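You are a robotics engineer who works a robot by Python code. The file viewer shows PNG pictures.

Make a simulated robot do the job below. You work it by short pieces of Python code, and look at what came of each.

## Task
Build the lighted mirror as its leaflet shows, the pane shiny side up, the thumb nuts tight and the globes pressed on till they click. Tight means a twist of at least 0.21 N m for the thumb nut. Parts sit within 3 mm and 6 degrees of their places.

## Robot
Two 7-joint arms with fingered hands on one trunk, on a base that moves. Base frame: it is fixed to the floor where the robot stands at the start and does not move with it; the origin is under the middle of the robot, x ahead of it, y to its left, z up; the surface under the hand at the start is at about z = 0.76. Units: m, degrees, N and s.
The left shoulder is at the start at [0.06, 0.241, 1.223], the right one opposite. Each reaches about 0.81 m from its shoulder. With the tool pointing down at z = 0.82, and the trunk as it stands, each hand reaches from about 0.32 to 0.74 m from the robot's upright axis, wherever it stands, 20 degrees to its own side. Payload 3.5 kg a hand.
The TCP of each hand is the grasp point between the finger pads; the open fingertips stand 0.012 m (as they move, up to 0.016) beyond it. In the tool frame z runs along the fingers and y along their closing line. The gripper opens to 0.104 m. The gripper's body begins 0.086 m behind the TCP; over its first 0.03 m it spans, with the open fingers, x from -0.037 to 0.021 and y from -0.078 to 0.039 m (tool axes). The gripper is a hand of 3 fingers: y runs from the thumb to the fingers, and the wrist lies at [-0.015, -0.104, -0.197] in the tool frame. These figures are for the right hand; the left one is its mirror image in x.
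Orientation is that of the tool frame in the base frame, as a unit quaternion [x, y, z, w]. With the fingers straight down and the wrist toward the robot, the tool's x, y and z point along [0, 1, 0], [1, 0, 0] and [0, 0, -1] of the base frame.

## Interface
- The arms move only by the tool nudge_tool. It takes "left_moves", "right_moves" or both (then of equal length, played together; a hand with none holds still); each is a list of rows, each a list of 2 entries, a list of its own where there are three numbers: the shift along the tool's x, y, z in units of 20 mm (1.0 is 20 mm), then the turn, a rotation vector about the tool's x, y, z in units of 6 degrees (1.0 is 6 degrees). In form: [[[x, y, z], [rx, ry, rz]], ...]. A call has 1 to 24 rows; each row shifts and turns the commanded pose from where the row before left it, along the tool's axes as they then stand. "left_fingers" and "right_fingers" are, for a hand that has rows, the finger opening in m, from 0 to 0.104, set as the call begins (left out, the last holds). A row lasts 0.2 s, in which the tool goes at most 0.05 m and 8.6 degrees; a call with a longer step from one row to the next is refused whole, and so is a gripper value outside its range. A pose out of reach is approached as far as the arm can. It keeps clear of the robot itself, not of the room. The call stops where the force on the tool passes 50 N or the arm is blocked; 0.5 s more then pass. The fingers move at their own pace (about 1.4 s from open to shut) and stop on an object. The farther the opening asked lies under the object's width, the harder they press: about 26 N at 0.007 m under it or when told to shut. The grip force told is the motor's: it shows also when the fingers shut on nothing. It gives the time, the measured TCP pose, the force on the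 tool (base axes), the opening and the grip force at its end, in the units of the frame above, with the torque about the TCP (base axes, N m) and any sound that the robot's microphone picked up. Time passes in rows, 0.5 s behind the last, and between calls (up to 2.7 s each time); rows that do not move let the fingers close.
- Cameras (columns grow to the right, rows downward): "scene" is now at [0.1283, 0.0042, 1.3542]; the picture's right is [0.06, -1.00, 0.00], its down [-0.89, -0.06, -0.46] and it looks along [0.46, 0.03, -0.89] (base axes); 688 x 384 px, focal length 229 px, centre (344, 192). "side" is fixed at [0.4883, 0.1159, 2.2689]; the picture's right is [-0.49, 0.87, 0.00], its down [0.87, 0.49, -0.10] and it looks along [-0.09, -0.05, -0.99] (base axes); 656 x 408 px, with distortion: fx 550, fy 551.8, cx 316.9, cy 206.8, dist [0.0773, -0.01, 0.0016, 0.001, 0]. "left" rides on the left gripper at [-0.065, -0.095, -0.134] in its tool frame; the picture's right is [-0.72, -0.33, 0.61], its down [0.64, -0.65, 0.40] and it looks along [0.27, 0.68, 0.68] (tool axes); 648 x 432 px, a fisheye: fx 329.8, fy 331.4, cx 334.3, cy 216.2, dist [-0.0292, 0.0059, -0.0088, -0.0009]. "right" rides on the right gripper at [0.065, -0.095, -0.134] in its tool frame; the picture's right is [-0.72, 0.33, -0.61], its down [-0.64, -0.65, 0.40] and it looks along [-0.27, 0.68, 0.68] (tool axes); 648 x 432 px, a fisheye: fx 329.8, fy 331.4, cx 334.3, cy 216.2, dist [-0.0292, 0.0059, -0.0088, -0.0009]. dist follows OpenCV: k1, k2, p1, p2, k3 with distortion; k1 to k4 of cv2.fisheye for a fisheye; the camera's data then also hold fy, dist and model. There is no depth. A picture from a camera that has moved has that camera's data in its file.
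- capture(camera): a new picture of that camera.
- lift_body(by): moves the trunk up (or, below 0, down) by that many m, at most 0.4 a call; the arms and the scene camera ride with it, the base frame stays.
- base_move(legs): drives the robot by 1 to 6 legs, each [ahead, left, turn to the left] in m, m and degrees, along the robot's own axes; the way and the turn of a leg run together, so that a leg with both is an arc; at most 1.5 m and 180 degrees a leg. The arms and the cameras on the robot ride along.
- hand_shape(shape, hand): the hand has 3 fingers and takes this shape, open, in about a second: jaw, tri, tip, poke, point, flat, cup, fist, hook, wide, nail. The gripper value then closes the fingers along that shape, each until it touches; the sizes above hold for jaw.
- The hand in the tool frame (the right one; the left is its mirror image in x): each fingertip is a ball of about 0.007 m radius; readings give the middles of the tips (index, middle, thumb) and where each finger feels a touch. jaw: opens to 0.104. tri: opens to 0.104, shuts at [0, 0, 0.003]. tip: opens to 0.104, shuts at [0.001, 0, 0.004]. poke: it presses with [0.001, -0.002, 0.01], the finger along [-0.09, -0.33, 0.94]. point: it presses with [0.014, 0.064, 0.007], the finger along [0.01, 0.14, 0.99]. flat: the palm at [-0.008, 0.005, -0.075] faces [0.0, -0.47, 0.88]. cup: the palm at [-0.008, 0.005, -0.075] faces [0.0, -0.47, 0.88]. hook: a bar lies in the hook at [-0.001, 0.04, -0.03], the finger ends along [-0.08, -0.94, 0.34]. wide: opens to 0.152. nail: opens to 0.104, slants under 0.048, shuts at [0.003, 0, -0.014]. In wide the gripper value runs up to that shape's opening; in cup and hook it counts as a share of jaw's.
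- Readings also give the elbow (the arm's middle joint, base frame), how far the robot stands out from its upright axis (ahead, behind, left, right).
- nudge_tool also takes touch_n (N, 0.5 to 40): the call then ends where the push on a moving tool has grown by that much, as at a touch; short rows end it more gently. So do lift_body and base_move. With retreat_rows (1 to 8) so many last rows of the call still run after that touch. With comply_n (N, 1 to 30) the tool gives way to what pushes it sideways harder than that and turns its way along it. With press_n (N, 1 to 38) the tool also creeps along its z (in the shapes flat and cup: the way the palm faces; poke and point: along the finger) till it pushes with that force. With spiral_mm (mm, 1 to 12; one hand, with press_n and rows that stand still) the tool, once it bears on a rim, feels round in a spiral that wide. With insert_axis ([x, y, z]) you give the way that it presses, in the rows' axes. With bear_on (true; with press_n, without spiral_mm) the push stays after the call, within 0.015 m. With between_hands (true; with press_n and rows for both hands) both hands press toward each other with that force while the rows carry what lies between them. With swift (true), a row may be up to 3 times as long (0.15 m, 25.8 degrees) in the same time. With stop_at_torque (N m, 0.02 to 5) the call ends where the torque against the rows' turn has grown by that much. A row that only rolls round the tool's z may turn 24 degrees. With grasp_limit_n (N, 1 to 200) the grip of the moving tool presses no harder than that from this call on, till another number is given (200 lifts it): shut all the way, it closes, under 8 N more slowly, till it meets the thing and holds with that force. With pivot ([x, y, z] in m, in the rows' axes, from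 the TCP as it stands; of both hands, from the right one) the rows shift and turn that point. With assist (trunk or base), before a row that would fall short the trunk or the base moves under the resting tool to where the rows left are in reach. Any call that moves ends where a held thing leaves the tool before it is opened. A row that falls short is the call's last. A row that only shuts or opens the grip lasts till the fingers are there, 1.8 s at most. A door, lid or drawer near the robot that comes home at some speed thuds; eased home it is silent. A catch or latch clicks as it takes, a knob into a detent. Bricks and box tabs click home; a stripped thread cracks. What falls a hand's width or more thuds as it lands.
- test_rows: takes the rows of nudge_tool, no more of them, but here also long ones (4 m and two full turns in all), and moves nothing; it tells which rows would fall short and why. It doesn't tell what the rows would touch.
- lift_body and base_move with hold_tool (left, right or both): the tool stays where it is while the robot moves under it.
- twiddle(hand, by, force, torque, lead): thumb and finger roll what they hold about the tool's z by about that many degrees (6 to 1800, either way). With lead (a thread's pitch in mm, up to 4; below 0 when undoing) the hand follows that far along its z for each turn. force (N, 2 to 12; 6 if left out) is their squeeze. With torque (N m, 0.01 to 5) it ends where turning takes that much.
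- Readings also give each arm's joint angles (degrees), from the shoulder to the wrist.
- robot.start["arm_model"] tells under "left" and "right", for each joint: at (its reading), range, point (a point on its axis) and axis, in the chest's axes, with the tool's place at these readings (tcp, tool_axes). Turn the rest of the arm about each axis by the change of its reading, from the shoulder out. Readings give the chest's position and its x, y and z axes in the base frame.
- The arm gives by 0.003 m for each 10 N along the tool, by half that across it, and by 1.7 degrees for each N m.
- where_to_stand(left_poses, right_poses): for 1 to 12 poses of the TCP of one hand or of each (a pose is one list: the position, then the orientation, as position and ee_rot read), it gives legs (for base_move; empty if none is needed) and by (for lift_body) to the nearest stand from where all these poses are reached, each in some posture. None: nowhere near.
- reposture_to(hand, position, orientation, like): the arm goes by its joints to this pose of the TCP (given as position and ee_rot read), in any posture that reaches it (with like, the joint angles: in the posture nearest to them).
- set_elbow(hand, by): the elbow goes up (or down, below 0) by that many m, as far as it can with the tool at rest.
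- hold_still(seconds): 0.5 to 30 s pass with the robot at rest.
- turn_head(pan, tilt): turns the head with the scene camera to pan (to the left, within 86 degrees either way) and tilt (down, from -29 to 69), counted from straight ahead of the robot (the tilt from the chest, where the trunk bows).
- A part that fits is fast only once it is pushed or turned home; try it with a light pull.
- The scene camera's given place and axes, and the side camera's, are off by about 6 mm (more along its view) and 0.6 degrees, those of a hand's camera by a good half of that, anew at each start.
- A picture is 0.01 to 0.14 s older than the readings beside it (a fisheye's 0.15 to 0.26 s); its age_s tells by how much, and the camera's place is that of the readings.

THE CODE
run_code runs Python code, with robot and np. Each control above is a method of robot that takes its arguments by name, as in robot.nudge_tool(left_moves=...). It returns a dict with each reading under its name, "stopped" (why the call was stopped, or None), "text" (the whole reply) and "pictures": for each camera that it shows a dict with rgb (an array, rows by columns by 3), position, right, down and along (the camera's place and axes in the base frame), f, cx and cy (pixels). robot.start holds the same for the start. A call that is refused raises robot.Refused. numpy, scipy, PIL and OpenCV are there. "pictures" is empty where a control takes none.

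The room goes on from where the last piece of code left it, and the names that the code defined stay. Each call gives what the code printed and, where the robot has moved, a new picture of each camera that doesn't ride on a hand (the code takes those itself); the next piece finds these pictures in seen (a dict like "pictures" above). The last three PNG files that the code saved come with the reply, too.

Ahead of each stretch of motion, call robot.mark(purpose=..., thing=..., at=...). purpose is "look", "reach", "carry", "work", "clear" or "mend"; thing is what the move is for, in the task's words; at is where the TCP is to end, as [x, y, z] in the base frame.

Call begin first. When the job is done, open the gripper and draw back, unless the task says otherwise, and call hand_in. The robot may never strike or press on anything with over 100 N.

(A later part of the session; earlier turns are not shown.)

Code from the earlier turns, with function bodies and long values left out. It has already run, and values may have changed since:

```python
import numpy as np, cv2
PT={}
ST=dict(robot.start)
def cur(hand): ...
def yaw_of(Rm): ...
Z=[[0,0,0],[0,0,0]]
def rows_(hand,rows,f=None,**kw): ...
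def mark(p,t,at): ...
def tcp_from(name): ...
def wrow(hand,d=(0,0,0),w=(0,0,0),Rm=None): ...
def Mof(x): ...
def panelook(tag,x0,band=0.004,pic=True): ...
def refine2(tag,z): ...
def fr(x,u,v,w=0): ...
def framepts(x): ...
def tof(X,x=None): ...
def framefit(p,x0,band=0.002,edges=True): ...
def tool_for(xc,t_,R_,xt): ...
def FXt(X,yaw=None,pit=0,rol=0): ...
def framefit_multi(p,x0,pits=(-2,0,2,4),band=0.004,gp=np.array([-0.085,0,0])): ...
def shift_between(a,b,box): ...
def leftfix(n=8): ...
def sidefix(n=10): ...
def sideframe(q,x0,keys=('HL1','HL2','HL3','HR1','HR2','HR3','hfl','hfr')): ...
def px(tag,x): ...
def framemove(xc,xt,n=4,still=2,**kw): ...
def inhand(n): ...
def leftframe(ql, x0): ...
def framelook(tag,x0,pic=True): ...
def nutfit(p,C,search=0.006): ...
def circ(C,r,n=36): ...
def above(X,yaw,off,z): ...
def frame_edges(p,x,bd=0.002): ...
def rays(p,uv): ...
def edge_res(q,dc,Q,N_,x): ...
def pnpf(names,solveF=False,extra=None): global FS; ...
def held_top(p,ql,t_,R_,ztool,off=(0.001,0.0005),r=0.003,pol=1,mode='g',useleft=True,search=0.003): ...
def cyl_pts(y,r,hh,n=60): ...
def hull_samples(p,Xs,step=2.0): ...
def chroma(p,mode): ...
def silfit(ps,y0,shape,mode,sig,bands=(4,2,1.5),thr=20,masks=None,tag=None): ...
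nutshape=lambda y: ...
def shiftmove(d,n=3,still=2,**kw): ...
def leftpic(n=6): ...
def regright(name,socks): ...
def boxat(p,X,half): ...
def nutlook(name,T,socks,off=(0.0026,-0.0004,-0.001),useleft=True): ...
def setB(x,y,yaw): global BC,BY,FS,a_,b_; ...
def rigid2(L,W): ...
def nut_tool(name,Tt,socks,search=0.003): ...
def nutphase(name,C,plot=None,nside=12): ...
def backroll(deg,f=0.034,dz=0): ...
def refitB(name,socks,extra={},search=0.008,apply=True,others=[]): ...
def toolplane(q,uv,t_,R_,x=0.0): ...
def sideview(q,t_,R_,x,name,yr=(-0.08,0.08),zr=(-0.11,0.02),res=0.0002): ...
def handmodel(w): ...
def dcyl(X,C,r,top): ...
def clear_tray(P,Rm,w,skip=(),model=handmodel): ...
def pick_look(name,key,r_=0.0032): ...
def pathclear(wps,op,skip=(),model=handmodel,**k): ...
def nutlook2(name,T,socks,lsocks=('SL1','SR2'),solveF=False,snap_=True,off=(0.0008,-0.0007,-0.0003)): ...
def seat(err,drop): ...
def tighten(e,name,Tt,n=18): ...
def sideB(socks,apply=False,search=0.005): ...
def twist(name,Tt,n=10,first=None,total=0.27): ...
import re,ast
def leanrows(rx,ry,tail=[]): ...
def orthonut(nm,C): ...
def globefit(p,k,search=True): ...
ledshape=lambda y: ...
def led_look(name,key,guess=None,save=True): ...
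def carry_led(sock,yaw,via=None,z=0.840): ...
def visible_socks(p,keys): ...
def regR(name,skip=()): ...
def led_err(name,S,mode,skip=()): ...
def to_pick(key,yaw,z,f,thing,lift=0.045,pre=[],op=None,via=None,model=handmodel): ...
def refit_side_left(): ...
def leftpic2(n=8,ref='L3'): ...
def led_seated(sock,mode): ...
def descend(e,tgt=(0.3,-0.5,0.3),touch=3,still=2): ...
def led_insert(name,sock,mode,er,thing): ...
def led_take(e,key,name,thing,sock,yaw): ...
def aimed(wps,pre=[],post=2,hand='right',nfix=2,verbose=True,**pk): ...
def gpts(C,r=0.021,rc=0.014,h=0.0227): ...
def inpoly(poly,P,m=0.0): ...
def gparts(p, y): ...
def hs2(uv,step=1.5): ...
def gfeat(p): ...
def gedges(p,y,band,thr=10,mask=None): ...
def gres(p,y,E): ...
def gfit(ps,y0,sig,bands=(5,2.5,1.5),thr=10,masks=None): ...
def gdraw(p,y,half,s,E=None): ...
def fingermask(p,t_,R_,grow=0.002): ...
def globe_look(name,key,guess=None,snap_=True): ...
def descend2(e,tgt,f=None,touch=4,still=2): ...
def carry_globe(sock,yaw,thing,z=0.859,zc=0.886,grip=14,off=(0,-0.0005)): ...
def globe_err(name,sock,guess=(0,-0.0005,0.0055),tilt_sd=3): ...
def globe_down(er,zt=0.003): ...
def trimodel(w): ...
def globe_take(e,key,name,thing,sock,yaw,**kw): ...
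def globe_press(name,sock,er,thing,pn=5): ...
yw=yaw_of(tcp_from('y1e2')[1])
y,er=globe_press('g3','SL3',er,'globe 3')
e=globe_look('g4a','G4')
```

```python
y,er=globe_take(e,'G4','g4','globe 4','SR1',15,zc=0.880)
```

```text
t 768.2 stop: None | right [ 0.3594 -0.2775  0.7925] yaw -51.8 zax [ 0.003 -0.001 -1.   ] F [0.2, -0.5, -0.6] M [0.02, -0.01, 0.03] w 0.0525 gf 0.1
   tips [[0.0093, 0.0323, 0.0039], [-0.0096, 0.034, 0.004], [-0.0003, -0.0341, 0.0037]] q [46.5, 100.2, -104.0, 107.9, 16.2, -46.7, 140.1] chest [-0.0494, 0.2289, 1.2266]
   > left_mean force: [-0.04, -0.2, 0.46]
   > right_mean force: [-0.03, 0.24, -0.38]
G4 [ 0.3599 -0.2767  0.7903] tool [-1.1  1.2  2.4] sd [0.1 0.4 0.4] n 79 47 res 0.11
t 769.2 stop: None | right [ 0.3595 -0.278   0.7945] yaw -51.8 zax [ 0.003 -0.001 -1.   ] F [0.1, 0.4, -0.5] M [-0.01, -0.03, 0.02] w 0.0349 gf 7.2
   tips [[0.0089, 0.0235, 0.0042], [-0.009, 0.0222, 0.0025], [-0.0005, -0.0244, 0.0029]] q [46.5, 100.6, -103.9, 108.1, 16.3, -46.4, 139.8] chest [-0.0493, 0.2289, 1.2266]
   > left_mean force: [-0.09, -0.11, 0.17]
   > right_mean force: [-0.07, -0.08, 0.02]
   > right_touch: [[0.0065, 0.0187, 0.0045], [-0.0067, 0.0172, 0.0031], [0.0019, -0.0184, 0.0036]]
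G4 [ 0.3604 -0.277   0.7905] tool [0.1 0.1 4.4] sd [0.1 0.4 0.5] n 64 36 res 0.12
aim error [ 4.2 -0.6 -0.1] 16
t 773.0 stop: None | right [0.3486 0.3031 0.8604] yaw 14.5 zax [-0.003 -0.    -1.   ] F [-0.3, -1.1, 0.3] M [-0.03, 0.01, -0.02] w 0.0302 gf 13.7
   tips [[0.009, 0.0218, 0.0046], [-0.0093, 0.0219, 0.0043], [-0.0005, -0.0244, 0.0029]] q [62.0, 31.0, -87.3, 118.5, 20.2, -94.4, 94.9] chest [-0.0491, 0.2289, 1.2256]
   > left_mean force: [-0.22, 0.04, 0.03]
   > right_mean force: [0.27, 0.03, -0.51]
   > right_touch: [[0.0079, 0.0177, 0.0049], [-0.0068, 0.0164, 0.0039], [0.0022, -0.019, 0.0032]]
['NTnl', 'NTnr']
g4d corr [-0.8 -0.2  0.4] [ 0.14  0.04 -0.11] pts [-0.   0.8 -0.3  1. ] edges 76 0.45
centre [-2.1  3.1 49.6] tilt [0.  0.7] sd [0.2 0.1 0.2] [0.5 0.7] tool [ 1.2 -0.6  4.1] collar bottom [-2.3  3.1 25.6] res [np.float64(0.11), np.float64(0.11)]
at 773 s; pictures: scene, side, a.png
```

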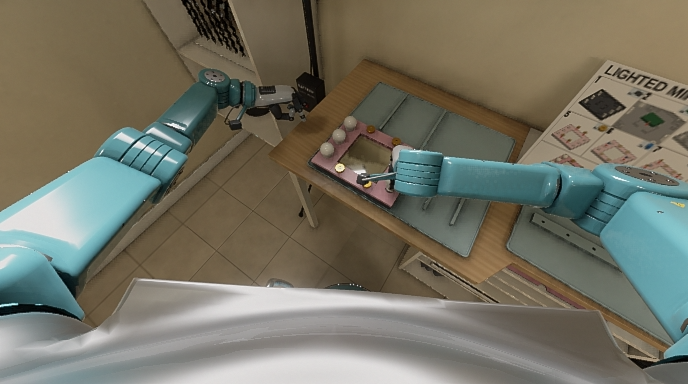

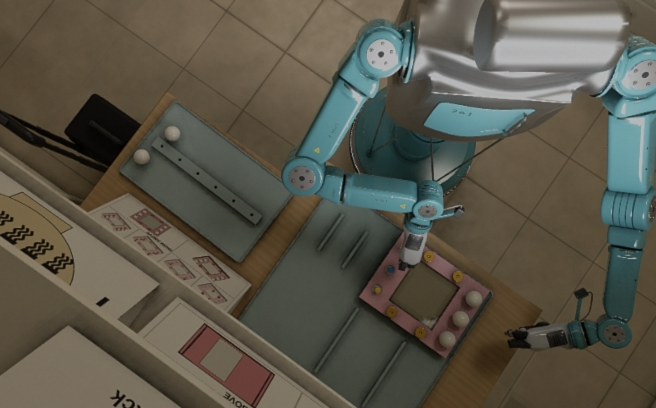

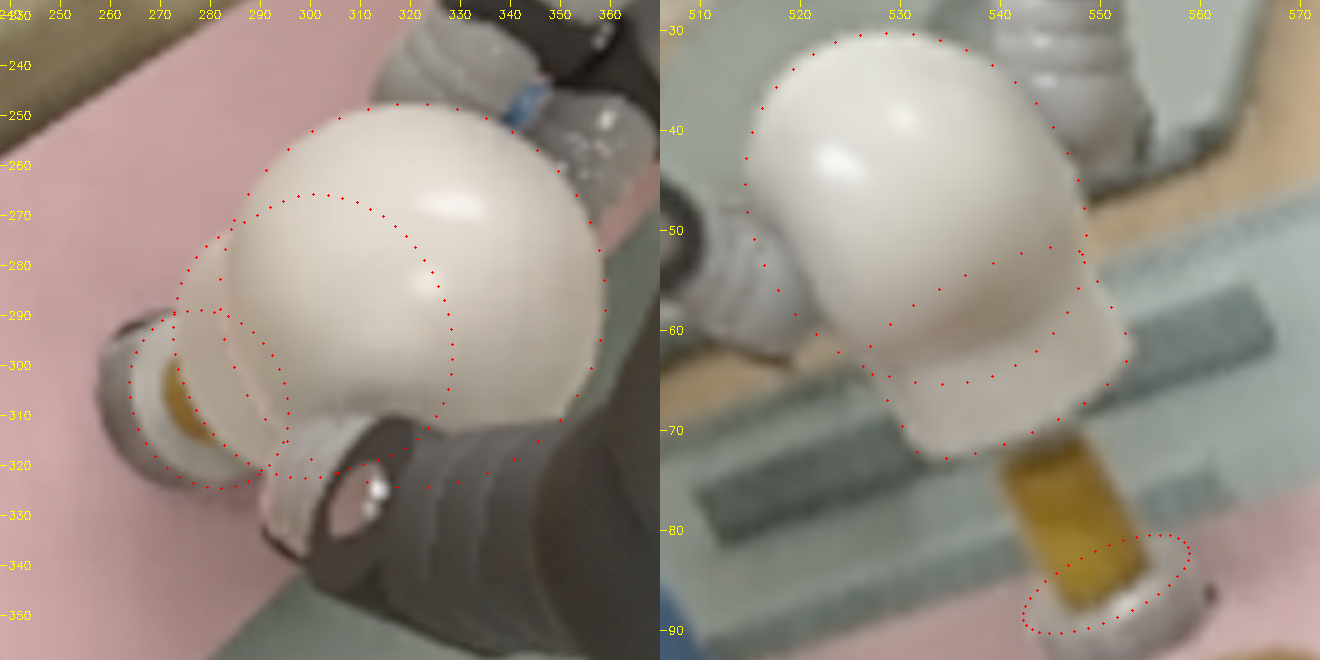

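```python
y,er=globe_press('g4','SR1',er,'globe 4')
```

```text
t 774.5 stop: None | right [0.3543 0.2991 0.8353] yaw 14.5 zax [-0.003 -0.    -1.   ] F [0.5, 0.3, -1.3] M [-0.02, 0.01, -0.04] w 0.0302 gf 14.2
   tips [[0.009, 0.0218, 0.0046], [-0.0093, 0.0219, 0.0043], [-0.0005, -0.0244, 0.0029]] q [59.9, 31.6, -88.4, 115.5, 17.6, -90.6, 94.8] chest [-0.0491, 0.229, 1.2256]
   > left_mean force: [0.1, -0.14, 0.07]
   > right_mean force: [-0.23, 0.38, -0.33]
   > right_touch: [[0.0073, 0.0182, 0.0046], [-0.007, 0.0174, 0.0034], [0.0027, -0.019, 0.0033]]
['NTnl', 'NTnr']
g4e corr [-0.5 -0.7  0.3] [ 0.05 -0.03 -0.08] pts [-0.1  0.5 -0.4  1. ] edges 79 0.47
centre [ 3.1 -0.3 27.1] tilt [ 0.2 -0.4] sd [0.2 0.1 0.2] [0.5 0.7] tool [ 1.4 -0.9  3.6] collar bottom [ 3.3 -0.3  3.3] res [np.float64(0.12), np.float64(0.3)]
not centred
at 775 s; pictures: scene, side, a.png
```

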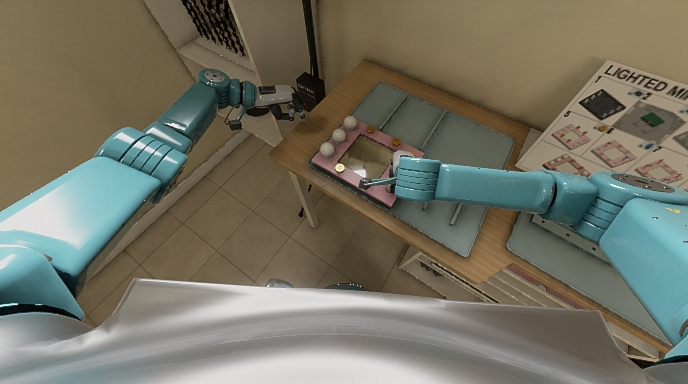

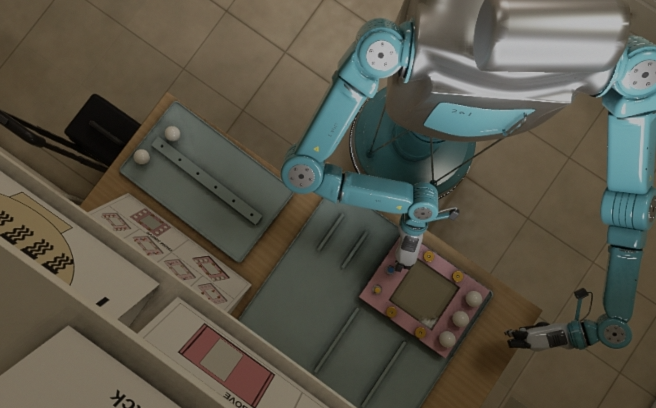

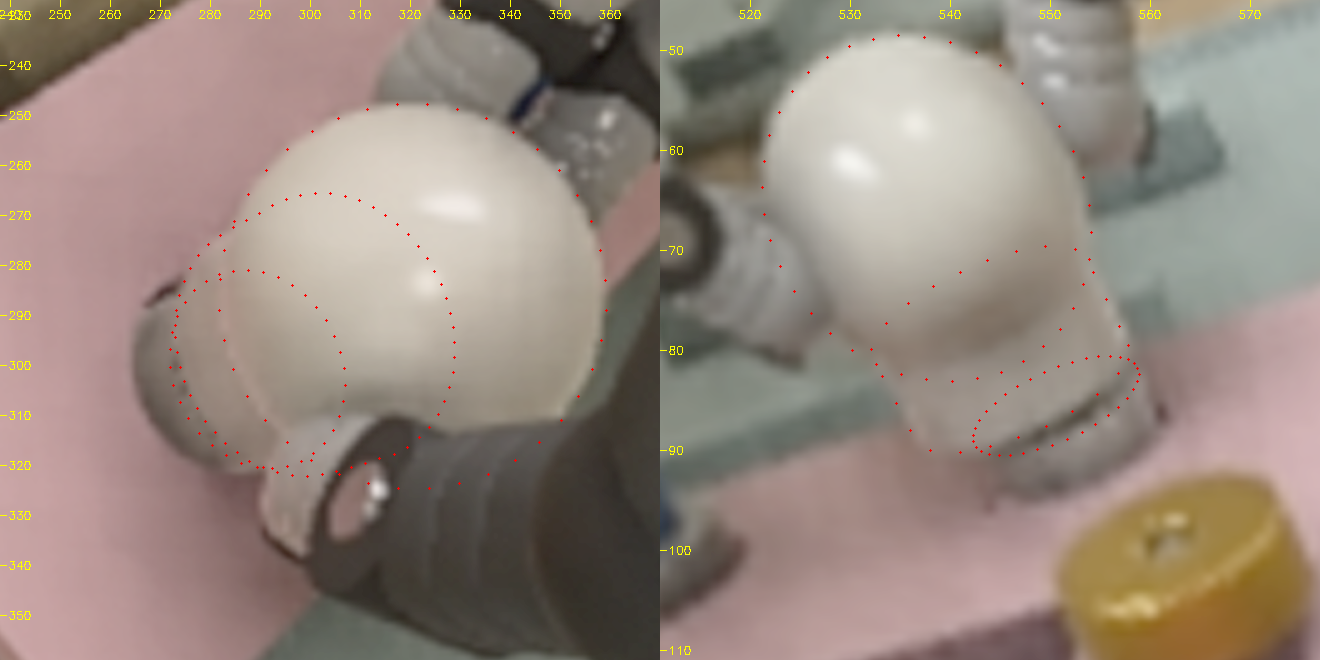

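```python
r=rows_('right',[wrow('right',(-0.0026,0.0002,-0.0008)),Z])
y,er=globe_err('g4e2','SR1')
def globe_finish(name,sock,er,thing,pn=5):
    S=PT[sock]
    if np.hypot(er[0],er[1])>0.0025 or er[2]<0.0: print('not centred');return y,er
    mark('work',thing,[S[0],S[1],0.828])
    d=-np.array([er[0]-0.0002,er[1],0])*0.75
    r=rows_('right',[wrow('right',d)]+[Z]*9,press_n=pn)
    y_,er=globe_err(name+'f',sock)
    if 'heard' not in r['text'] or er[2]>-0.0045: print('no click yet');return y_,er
    r=rows_('right',[wrow('right',(0,0,0.0013))]*3+[Z]*3)
    return globe_err(name+'g',sock)
y,er=globe_finish('g4','SR1',er,'globe 4')
```

```text
t 775.1 stop: None | right [0.3515 0.2994 0.8349] yaw 14.5 zax [-0.003 -0.    -1.   ] F [0.1, 0.1, -0.6] M [-0.03, 0.0, 0.05] w 0.0302 gf 14.7
   tips [[0.009, 0.0218, 0.0046], [-0.0093, 0.0219, 0.0043], [-0.0005, -0.0244, 0.0029]] q [59.6, 31.4, -88.5, 115.7, 17.2, -90.9, 95.1] chest [-0.0491, 0.229, 1.2256]
   > right_touch: [[0.0077, 0.0178, 0.0043], [-0.0066, 0.0176, 0.0037], [0.0025, -0.0185, 0.0032]]
['NTnl', 'NTnr']
g4e2 corr [ 0.3 -1.4  1. ] [ 0.18 -0.01 -0.12] pts [-0.1  0.6 -0.2  1. ] edges 78 0.52
centre [ 1.3 -0.3 25.5] tilt [-0.2  0.8] sd [0.2 0.1 0.2] [0.5 0.7] tool [ 1.1 -0.4  4.3] collar bottom [ 1.  -0.3  1.4] res [np.float64(0.11), np.float64(0.29)]
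t 777.3 stop: None | right [0.3528 0.3    0.8269] yaw 14.5 zax [ 0.004  0.002 -1.   ] F [1.8, -1.0, 4.6] M [0.01, -0.03, -0.04] w 0.0302 gf 13.6
   tips [[0.009, 0.0218, 0.0046], [-0.0093, 0.0219, 0.0043], [-0.0005, -0.0244, 0.0029]] q [58.8, 31.1, -88.9, 114.7, 15.9, -90.0, 95.4] chest [-0.0493, 0.2289, 1.2256]
   > left_mean force: [-0.01, -0.05, 0.05]
   > right_mean force: [1.17, -0.06, 2.93]
   > right_touch: [[0.0077, 0.0181, 0.0043], [-0.0071, 0.0168, 0.0038], [0.0016, -0.0191, 0.004]]
   > heard: snap
['NTfr', 'NTnl', 'NTnr']
g4f corr [ 0.  -0.1  0.4] [-0.02  0.04 -0.09] pts [ 0.6  0.9 -0.3  0.5 -0.2  1. ] edges 73 0.51
centre [ 0.2  0.4 18.6] tilt [-0.6 -0.4] sd [0.2 0.1 0.2] [0.5 0.7] tool [ 1.2 -0.7  3.2] collar bottom [ 0.4  0.1 -5.3] res [np.float64(0.13), np.float64(0.27)]
t 778.6 stop: None | right [0.3527 0.2998 0.8273] yaw 14.5 zax [ 0.  0. -1.] F [2.3, 1.0, -0.1] M [0.05, -0.05, 0.0] w 0.0301 gf 14.4
   tips [[0.009, 0.0218, 0.0046], [-0.0093, 0.0219, 0.0043], [0.0004, -0.023, 0.0028]] q [58.8, 31.1, -88.8, 114.8, 16.1, -90.2, 95.2] chest [-0.0489, 0.2292, 1.2256]
   > left_mean force: [0.13, 0.08, -0.42]
   > right_mean force: [1.89, 1.2, 0.41]
   > right_touch: [[0.0078, 0.0178, 0.0039], [-0.0069, 0.0166, 0.0041], [0.0018, -0.018, 0.0037]]
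['NTnl', 'NTnr']
g4g corr [ 0.3 -0.2  0.4] [ 0.04  0.   -0.18] pts [-0.2  0.5 -0.3  1. ] edges 73 0.47
centre [ 0.4  0.5 18.6] tilt [-0.1 -0.6] sd [0.2 0.1 0.2] [0.5 0.7] tool [ 1.4 -0.6  3.7] collar bottom [ 0.7  0.4 -5.3] res [np.float64(0.13), np.float64(0.12)]
at 779 s; pictures: scene, side, a.png
```

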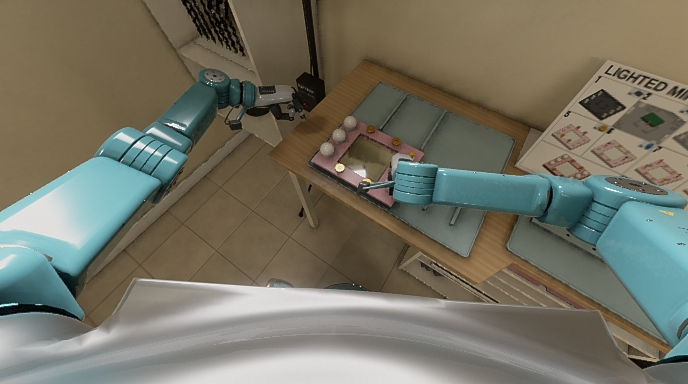

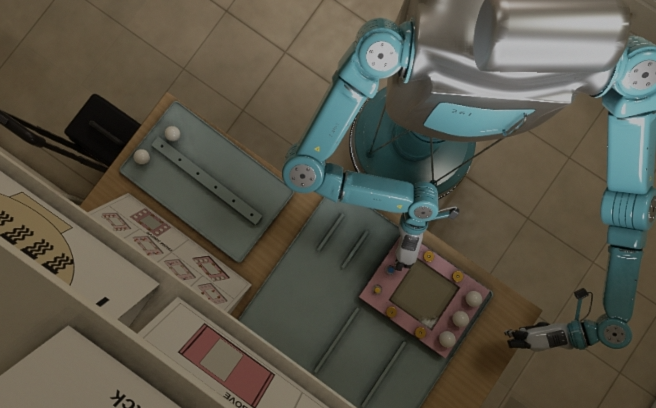

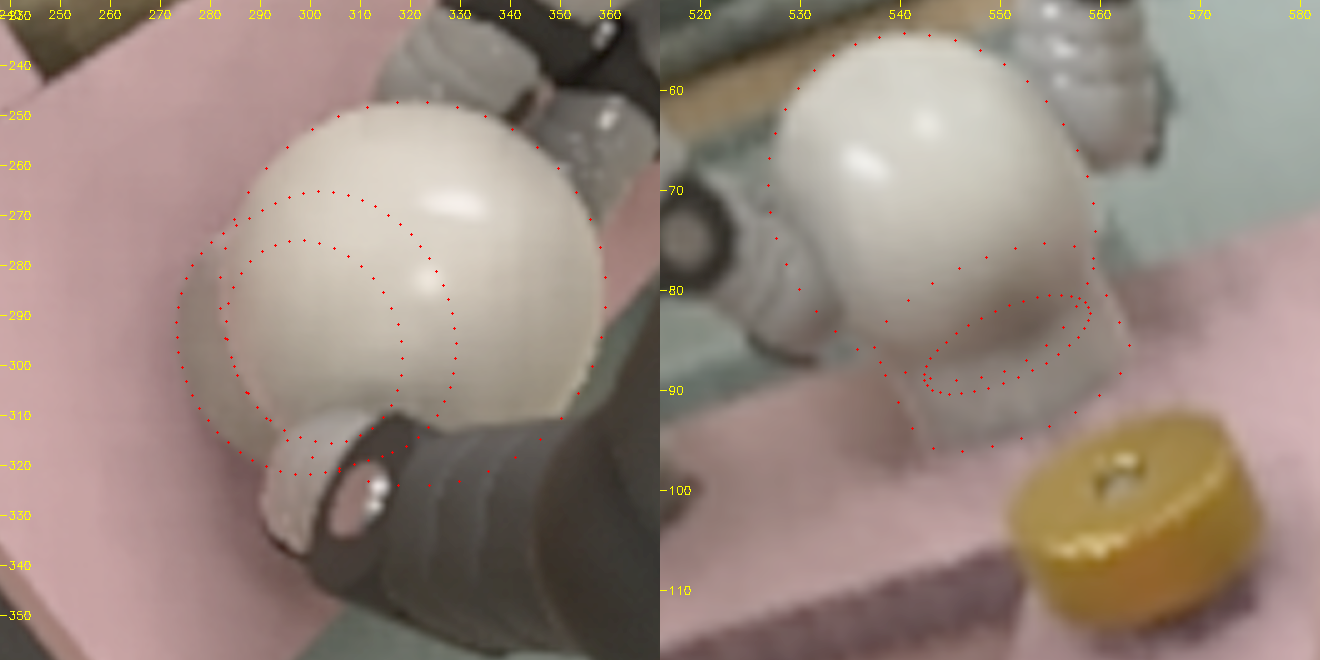

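```python
r=rows_('right',[wrow('right',(0.0004,0.0003,0.001))]*2+[Z]*3)
y,er=globe_err('g4h','SR1')
```

```text
t 779.7 stop: None | right [0.3506 0.2992 0.8302] yaw 14.5 zax [ 0.  0. -1.] F [-1.0, 1.8, -5.2] M [0.01, 0.0, 0.01] w 0.0299 gf 14.0
   tips [[0.009, 0.0218, 0.0046], [-0.0086, 0.0213, 0.0035], [0.0, -0.0235, 0.0033]] q [58.8, 31.3, -88.6, 114.9, 16.4, -90.1, 95.0] chest [-0.0478, 0.229, 1.2256]
   > left_mean force: [0.25, 0.13, -0.06]
   > right_mean force: [-0.35, 1.29, -4.79]
   > right_touch: [[0.008, 0.0174, 0.0037], [-0.0068, 0.0173, 0.0042], [0.0013, -0.0185, 0.0025]]
['NTfr', 'NTnl', 'NTnr']
g4h corr [-0.6 -1.2 -0.1] [ 0.06  0.02 -0.05] pts [ 0.7  0.9 -0.4  0.5 -0.4  0.8] edges 76 0.51
centre [ 0.3  0.2 18.5] tilt [-0.3 -0.3] sd [0.2 0.1 0.2] [0.5 0.7] tool [ 1.6 -0.7  4.4] collar bottom [ 0.5  0.  -5.4] res [np.float64(0.11), np.float64(0.28)]
at 780 s; pictures: scene, side, a.png
```

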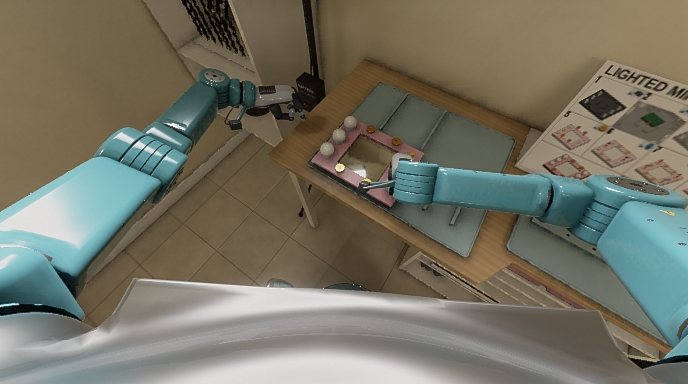

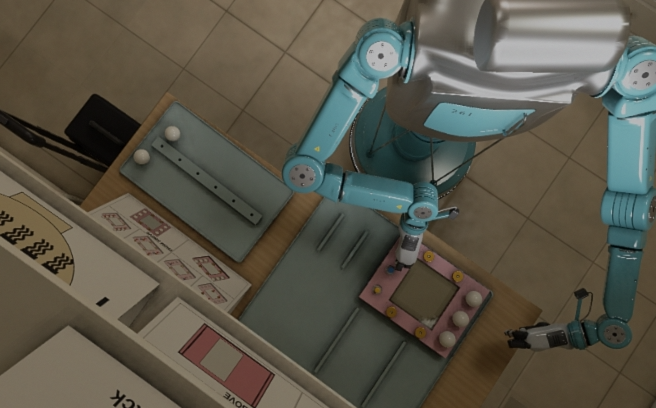

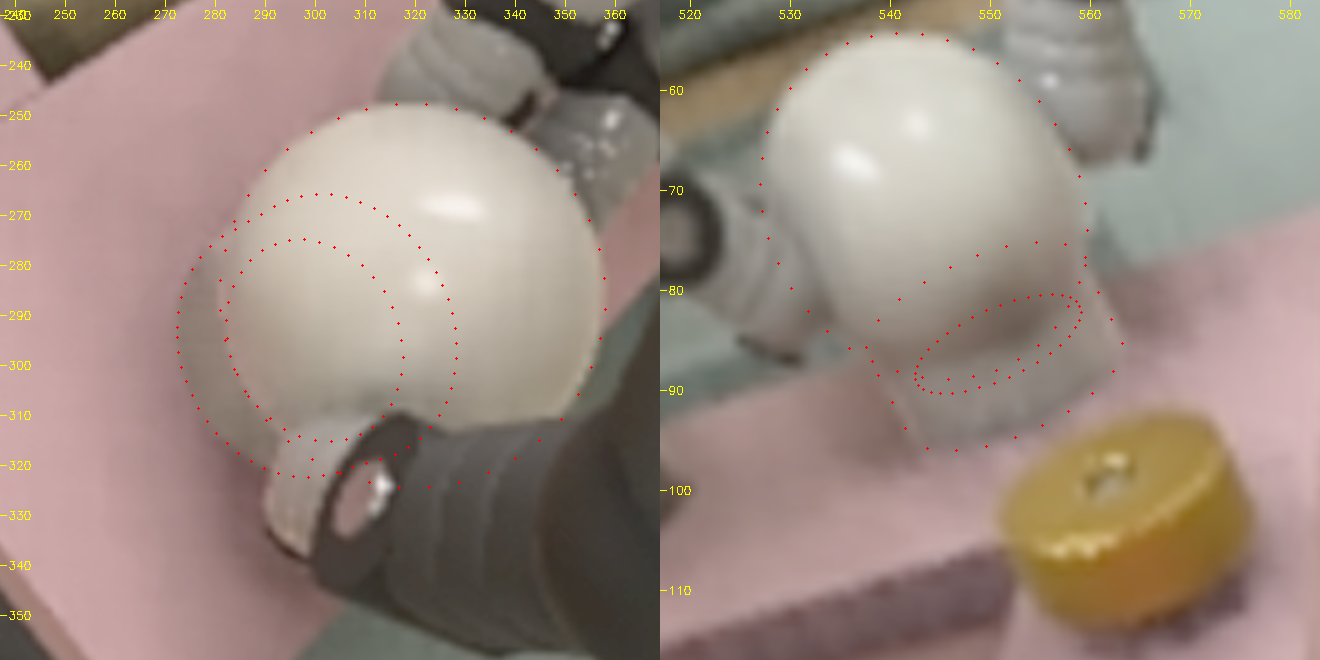

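```python
r=to_pick('G5',-62,0.824,0.054,'globe 5',pre=[Z,Z],model=trimodel)
e=globe_look('g5a','G5')
```

```text
clear ((37.4, 'rack', 'ix'), [0.38, -0.396, 0.824])
aim error [1.7 1.1 0.5] 21
t 786.4 stop: None | right [ 0.3805 -0.4007  0.8226] yaw -61.8 zax [ 0.    -0.002 -1.   ] F [-0.6, -0.1, 0.0] M [-0.03, -0.01, -0.03] w 0.0521 gf 0.1
   tips [[0.0088, 0.0333, 0.0041], [-0.009, 0.0334, 0.0041], [0.0006, -0.0348, 0.0032]] q [40.6, 103.1, -97.6, 86.5, 39.1, -29.1, 123.6] chest [-0.0483, 0.2291, 1.2237]
   > left_mean force: [-0.14, 0.4, 0.25]
   > right_mean force: [0.04, 0.19, 0.07]
G5 [ 0.381  -0.3932  0.7905] tool [ 1.9 -5.  33.2] sd [0.1 0.4 0.5] n 77 34 res 0.11
at 786 s; pictures: scene, side, a.png
```

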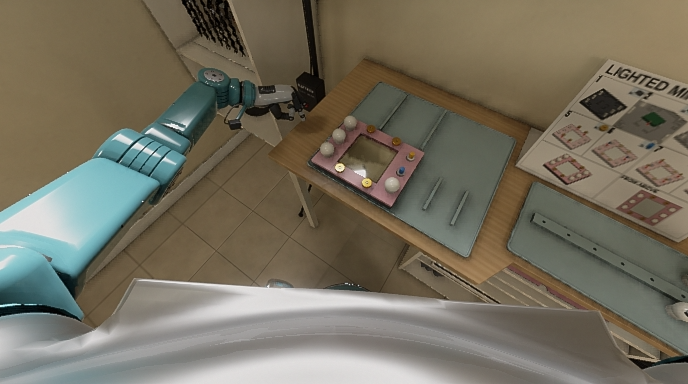

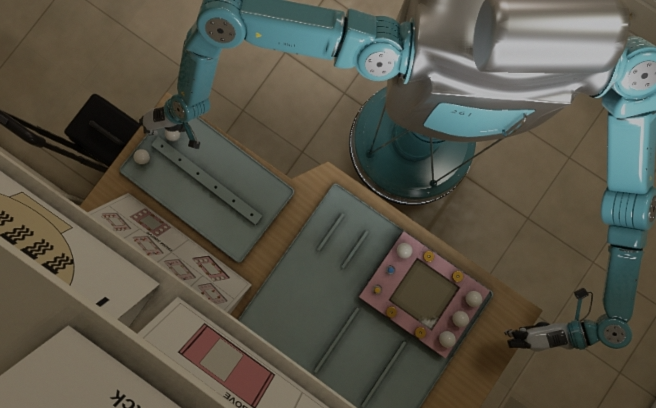

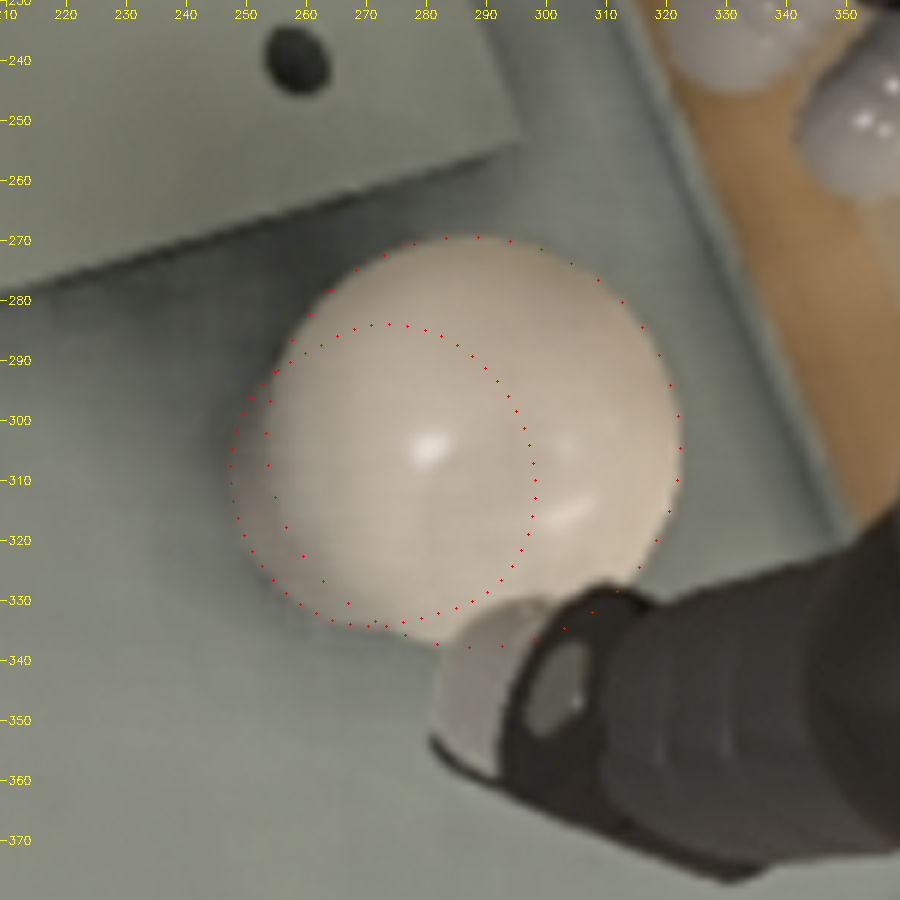

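```python
y,er=globe_take(e,'G5','g5','globe 5','SR2',28,zc=0.882)
```

```text
t 788.0 stop: None | right [ 0.3794 -0.3932  0.7961] yaw -61.8 zax [ 0.    -0.002 -1.   ] F [-0.6, 0.5, -0.1] M [0.02, -0.03, 0.0] w 0.0521 gf 0.0
   tips [[0.0088, 0.0333, 0.0041], [-0.009, 0.0334, 0.0041], [0.0006, -0.0348, 0.0032]] q [40.9, 99.0, -100.4, 84.5, 34.1, -29.2, 130.2] chest [-0.0483, 0.2291, 1.2237]
   > left_mean force: [-0.03, 0.0, 0.33]
   > right_mean force: [0.42, -0.02, -0.51]
G5 [ 0.3799 -0.3939  0.7908] tool [-0.3  1.8  6.3] sd [0.1 0.3 0.4] n 83 46 res 0.12
t 789.2 stop: None | right [ 0.3801 -0.3934  0.7971] yaw -61.8 zax [ 0.    -0.002 -1.   ] F [-1.2, 0.4, -0.1] M [-0.01, 0.01, 0.07] w 0.0333 gf 7.2
   tips [[0.0077, 0.0242, 0.0032], [-0.0088, 0.0233, 0.004], [-0.0003, -0.0243, 0.0025]] q [40.8, 99.0, -100.1, 84.1, 34.9, -29.0, 129.3] chest [-0.0483, 0.2291, 1.2237]
   > left_mean force: [-0.15, 0.25, 0.0]
   > right_mean force: [-0.08, 0.15, -0.02]
   > right_touch: [[0.0068, 0.0194, 0.0039], [-0.0069, 0.0185, 0.0034], [-0.0004, -0.0177, 0.0022]]
G5 [ 0.3803 -0.3934  0.7911] tool [-1.1  0.7  6. ] sd [0.1 0.5 0.5] n 62 36 res 0.11
aim error [2.8 0.8 0.6] 19
t 793.6 stop: None | right [0.4111 0.2962 0.8621] yaw 28.0 zax [-0.001  0.01  -1.   ] F [0.2, -0.7, 0.1] M [0.0, -0.03, -0.01] w 0.031 gf 9.7
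   tips [[0.0091, 0.0221, 0.0039], [-0.0087, 0.0229, 0.004], [0.0002, -0.0229, 0.0034]] q [61.0, 39.0, -79.9, 112.0, 24.9, -74.8, 73.2] chest [-0.0495, 0.2297, 1.2256]
   > left_mean force: [0.43, 0.42, -0.07]
   > right_mean force: [-0.44, 0.21, 0.03]
   > right_touch: [[0.0078, 0.0182, 0.0039], [-0.0079, 0.0189, 0.0031], [-0.0025, -0.0182, 0.003]]
['NTfl', 'NTfr', 'NTnl', 'NTnr']
g5d corr [-0.5 -0.6  1.3] [-0.08 -0.08 -0.08] pts [ 0.3  0.7  0.5  0.8 -0.6  0.5 -0.6  0.6] edges 87 0.43
centre [ 0.6 -0.6 48. ] tilt [0.2 0.2] sd [0.2 0.1 0.2] [0.5 0.7] tool [-1.9 -0.2  6.1] collar bottom [ 0.5 -0.5 24. ] res [np.float64(0.11), np.float64(0.29)]
at 794 s; pictures: scene, side, a.png
```

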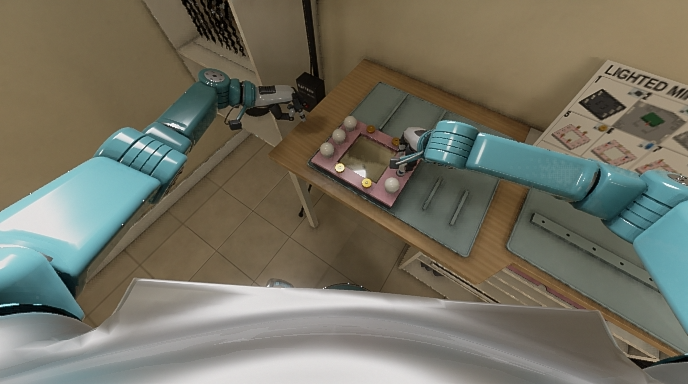

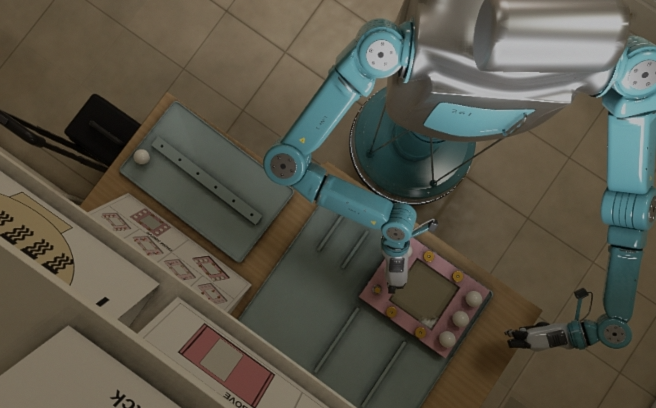

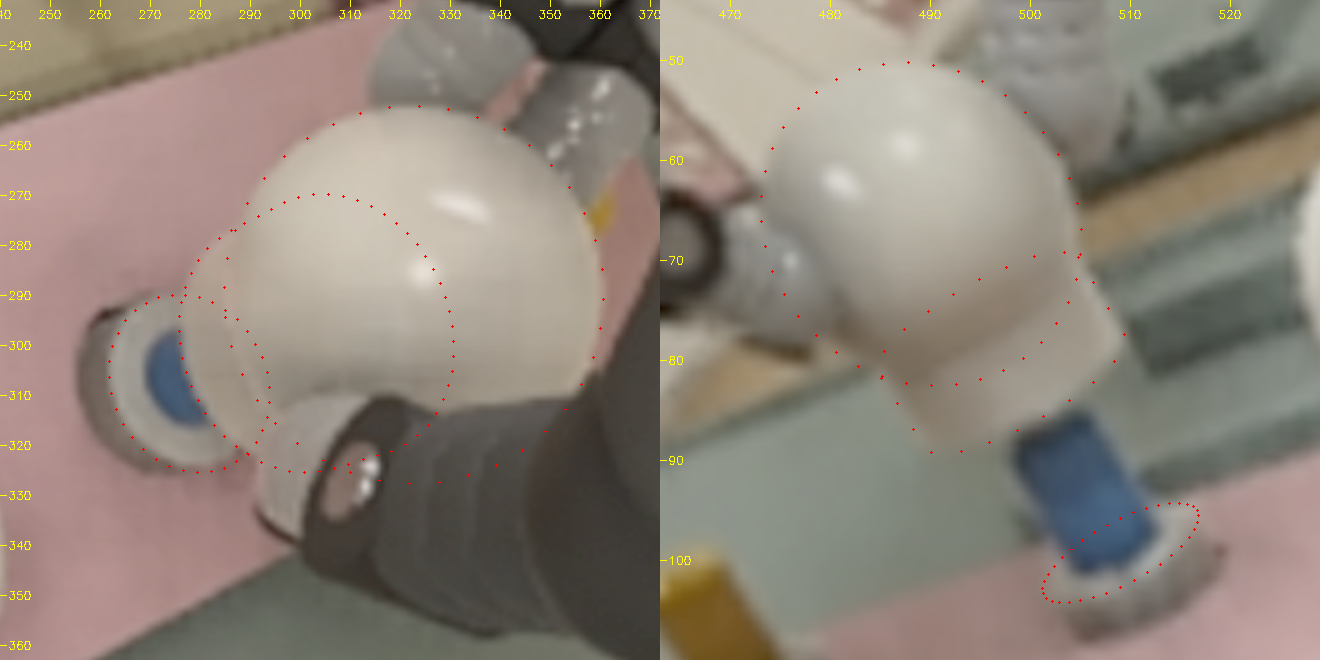

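```python
def landing(rows):
    t=robot.test_rows(right_moves=rows)['text'];p,Rm=cur('right')
    W=np.array(ast.literal_eval(re.search(r'right fingertips at the last pose.*?: (\[\[.*?\]\])',t).group(1)))
    return (W-np.array(ST['right_fingertips'])@Rm.T).mean(0)-p
print(np.round(landing([wrow('right',(0,0,-0.022))])*1e3,1))
```

```text
[  1.5  -0.5 -24. ]
at 794 s; pictures: scene, side
```

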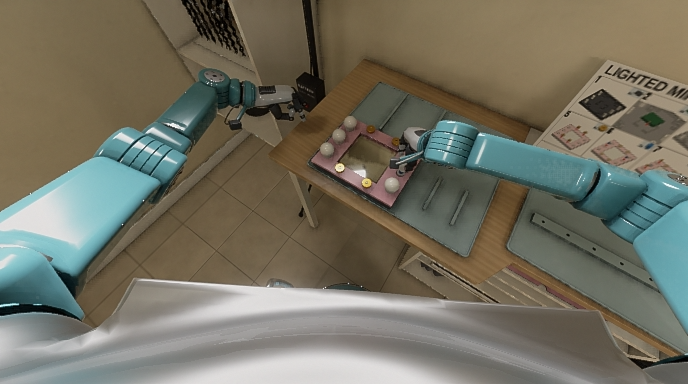

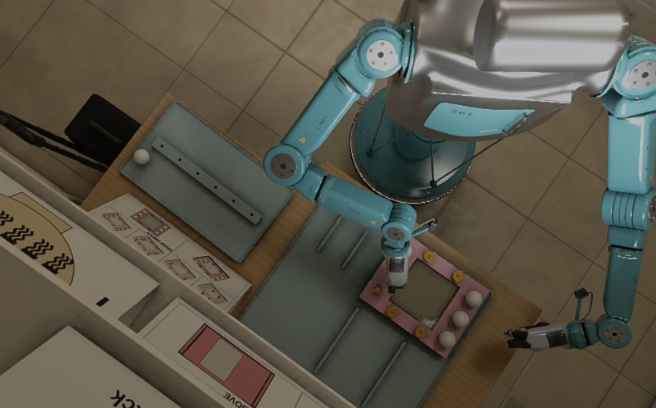

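```python
y,er=globe_press('g5','SR2',er+np.array([0.0012,-0.0003,-0.0012]),'globe 5')
```

```text
t 795.1 stop: None | right [0.4119 0.2969 0.8408] yaw 28.0 zax [-0.002  0.008 -1.   ] F [-0.3, 0.0, -0.3] M [0.02, -0.01, 0.0] w 0.031 gf 8.8
   tips [[0.0091, 0.0221, 0.0039], [-0.0087, 0.0229, 0.004], [0.0002, -0.0229, 0.0034]] q [58.9, 38.0, -80.7, 109.5, 22.4, -72.7, 73.7] chest [-0.0495, 0.2298, 1.2256]
   > left_mean force: [0.22, -0.09, -0.39]
   > right_mean force: [-0.21, -0.24, -0.43]
   > right_touch: [[0.0079, 0.0175, 0.0039], [-0.0075, 0.0188, 0.0027], [-0.0021, -0.0183, 0.0025]]
['NTfl', 'NTfr', 'NTnl', 'NTnr']
g5e corr [-1.  -0.6  1.4] [-0.   -0.04 -0.05] pts [ 0.5  0.5  0.5  0.9 -0.7  0.5 -0.7  1. ] edges 82 0.40
centre [-0.7  0.9 28.9] tilt [-0.4 -0.4] sd [0.2 0.1 0.2] [0.5 0.7] tool [-1.8 -0.4  5.9] collar bottom [-0.5  0.7  5. ] res [np.float64(0.11), np.float64(0.11)]
t 797.4 stop: None | right [0.4112 0.2965 0.8286] yaw 27.9 zax [-0.001  0.003 -1.   ] F [0.6, 0.0, 4.4] M [-0.02, -0.02, 0.03] w 0.0318 gf 13.4
   tips [[0.0091, 0.0221, 0.0039], [-0.0087, 0.0229, 0.004], [0.0002, -0.0229, 0.0034]] q [57.9, 37.4, -81.0, 107.9, 21.2, -71.7, 73.6] chest [-0.0498, 0.2297, 1.2257]
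   > left_mean force: [-0.19, 0.05, -0.03]
   > right_mean force: [0.1, -0.11, 2.35]
   > right_touch: [[0.0071, 0.0179, 0.0035], [-0.0078, 0.0195, 0.0031], [-0.0024, -0.0183, 0.0031]]
   > heard: snap
['NTnl', 'NTnr']
g5f corr [-0.3 -1.   0.5] [ 0.19 -0.13 -0.27] pts [-0.4  0.5 -0.9  1.2] edges 80 0.45
centre [ 0.3  0.7 18.8] tilt [-0.1 -1.5] sd [0.2 0.1 0.2] [0.6 0.8] tool [-1.8 -0.4  5.2] collar bottom [ 0.9  0.6 -5. ] res [np.float64(0.15), np.float64(0.15)]
t 799.0 stop: None | right [0.4099 0.2963 0.8302] yaw 27.9 zax [-0.003 -0.001 -1.   ] F [0.6, -0.9, 0.3] M [0.0, -0.01, 0.02] w 0.0319 gf 9.8
   tips [[0.0086, 0.0233, 0.0044], [-0.0092, 0.0244, 0.004], [0.0002, -0.0229, 0.0034]] q [58.0, 37.4, -80.9, 108.1, 21.5, -72.0, 73.4] chest [-0.0494, 0.2298, 1.2256]
   > left_mean force: [0.09, 0.14, 0.08]
   > right_mean force: [1.68, 0.01, 0.31]
   > right_touch: [[0.0077, 0.0181, 0.0036], [-0.0069, 0.0187, 0.0041], [-0.0006, -0.0179, 0.0034]]
['NTfr', 'NTnl', 'NTnr']
g5g corr [-0.9 -1.2  1.4] [ 0.05 -0.1  -0.01] pts [ 0.5  1.3 -0.6  0.3 -0.8  1.1] edges 81 0.42
centre [ 0.1  0.4 18.7] tilt [-0.6 -0.5] sd [0.2 0.1 0.2] [0.6 0.7] tool [-1.6  0.1  5.9] collar bottom [ 0.3  0.2 -5.1] res [np.float64(0.15), np.float64(0.2)]
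at 799 s; pictures: scene, side, a.png
```

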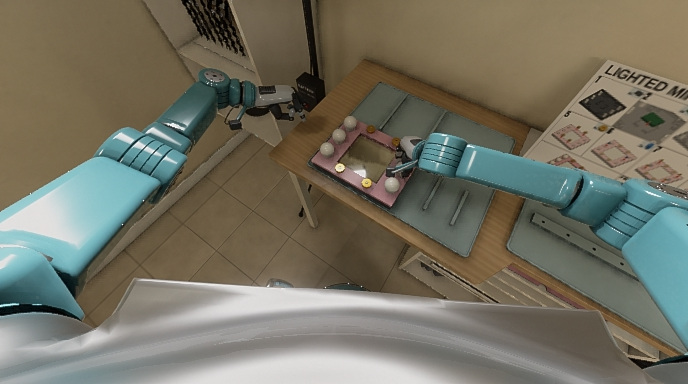

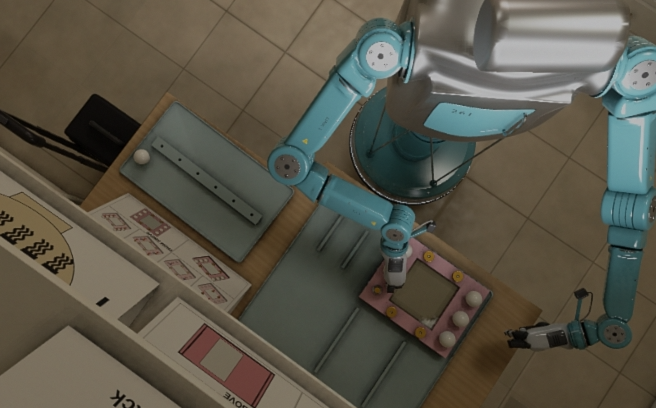

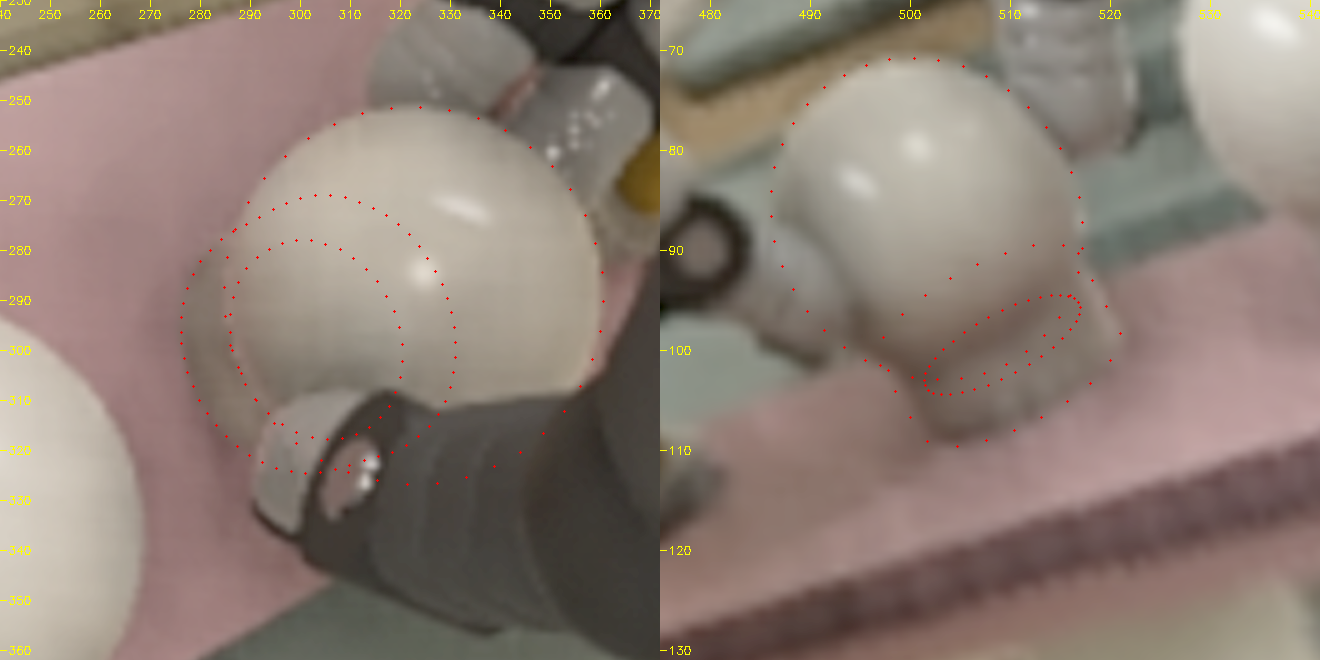

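```python
r=rows_('right',[wrow('right',(0.0003,0,0.0008))]*2+[Z]*3)
y,er=globe_err('g5h','SR2')
```

```text
t 800.0 stop: None | right [0.4104 0.2963 0.8307] yaw 27.9 zax [-0.003 -0.001 -1.   ] F [-1.3, 1.0, -2.9] M [0.01, 0.03, 0.05] w 0.0304 gf 13.6
   tips [[0.0093, 0.0216, 0.0042], [-0.0081, 0.023, 0.0035], [0.0002, -0.0229, 0.0034]] q [58.1, 37.5, -80.8, 108.0, 21.7, -72.0, 73.3] chest [-0.0494, 0.2299, 1.2256]
   > left_mean force: [0.06, 0.13, -0.03]
   > right_mean force: [-1.61, 1.21, -1.7]
   > right_touch: [[0.007, 0.0175, 0.004], [-0.0066, 0.0188, 0.0023], [-0.0008, -0.0184, 0.0028]]
['NTfl', 'NTfr', 'NTnl', 'NTnr']
g5h corr [-1.  -1.1  1.6] [ 0.01 -0.13 -0.  ] pts [ 0.4  0.4  0.3  0.9 -0.7  0.3 -0.7  1.1] edges 83 0.33
centre [ 0.1  0.4 18.7] tilt [-0.4 -0.6] sd [0.2 0.1 0.2] [0.6 0.7] tool [-1.3 -0.3  6.1] collar bottom [ 0.4  0.2 -5.2] res [np.float64(0.16), np.float64(0.3)]
at 800 s; pictures: scene, side, a.png
```

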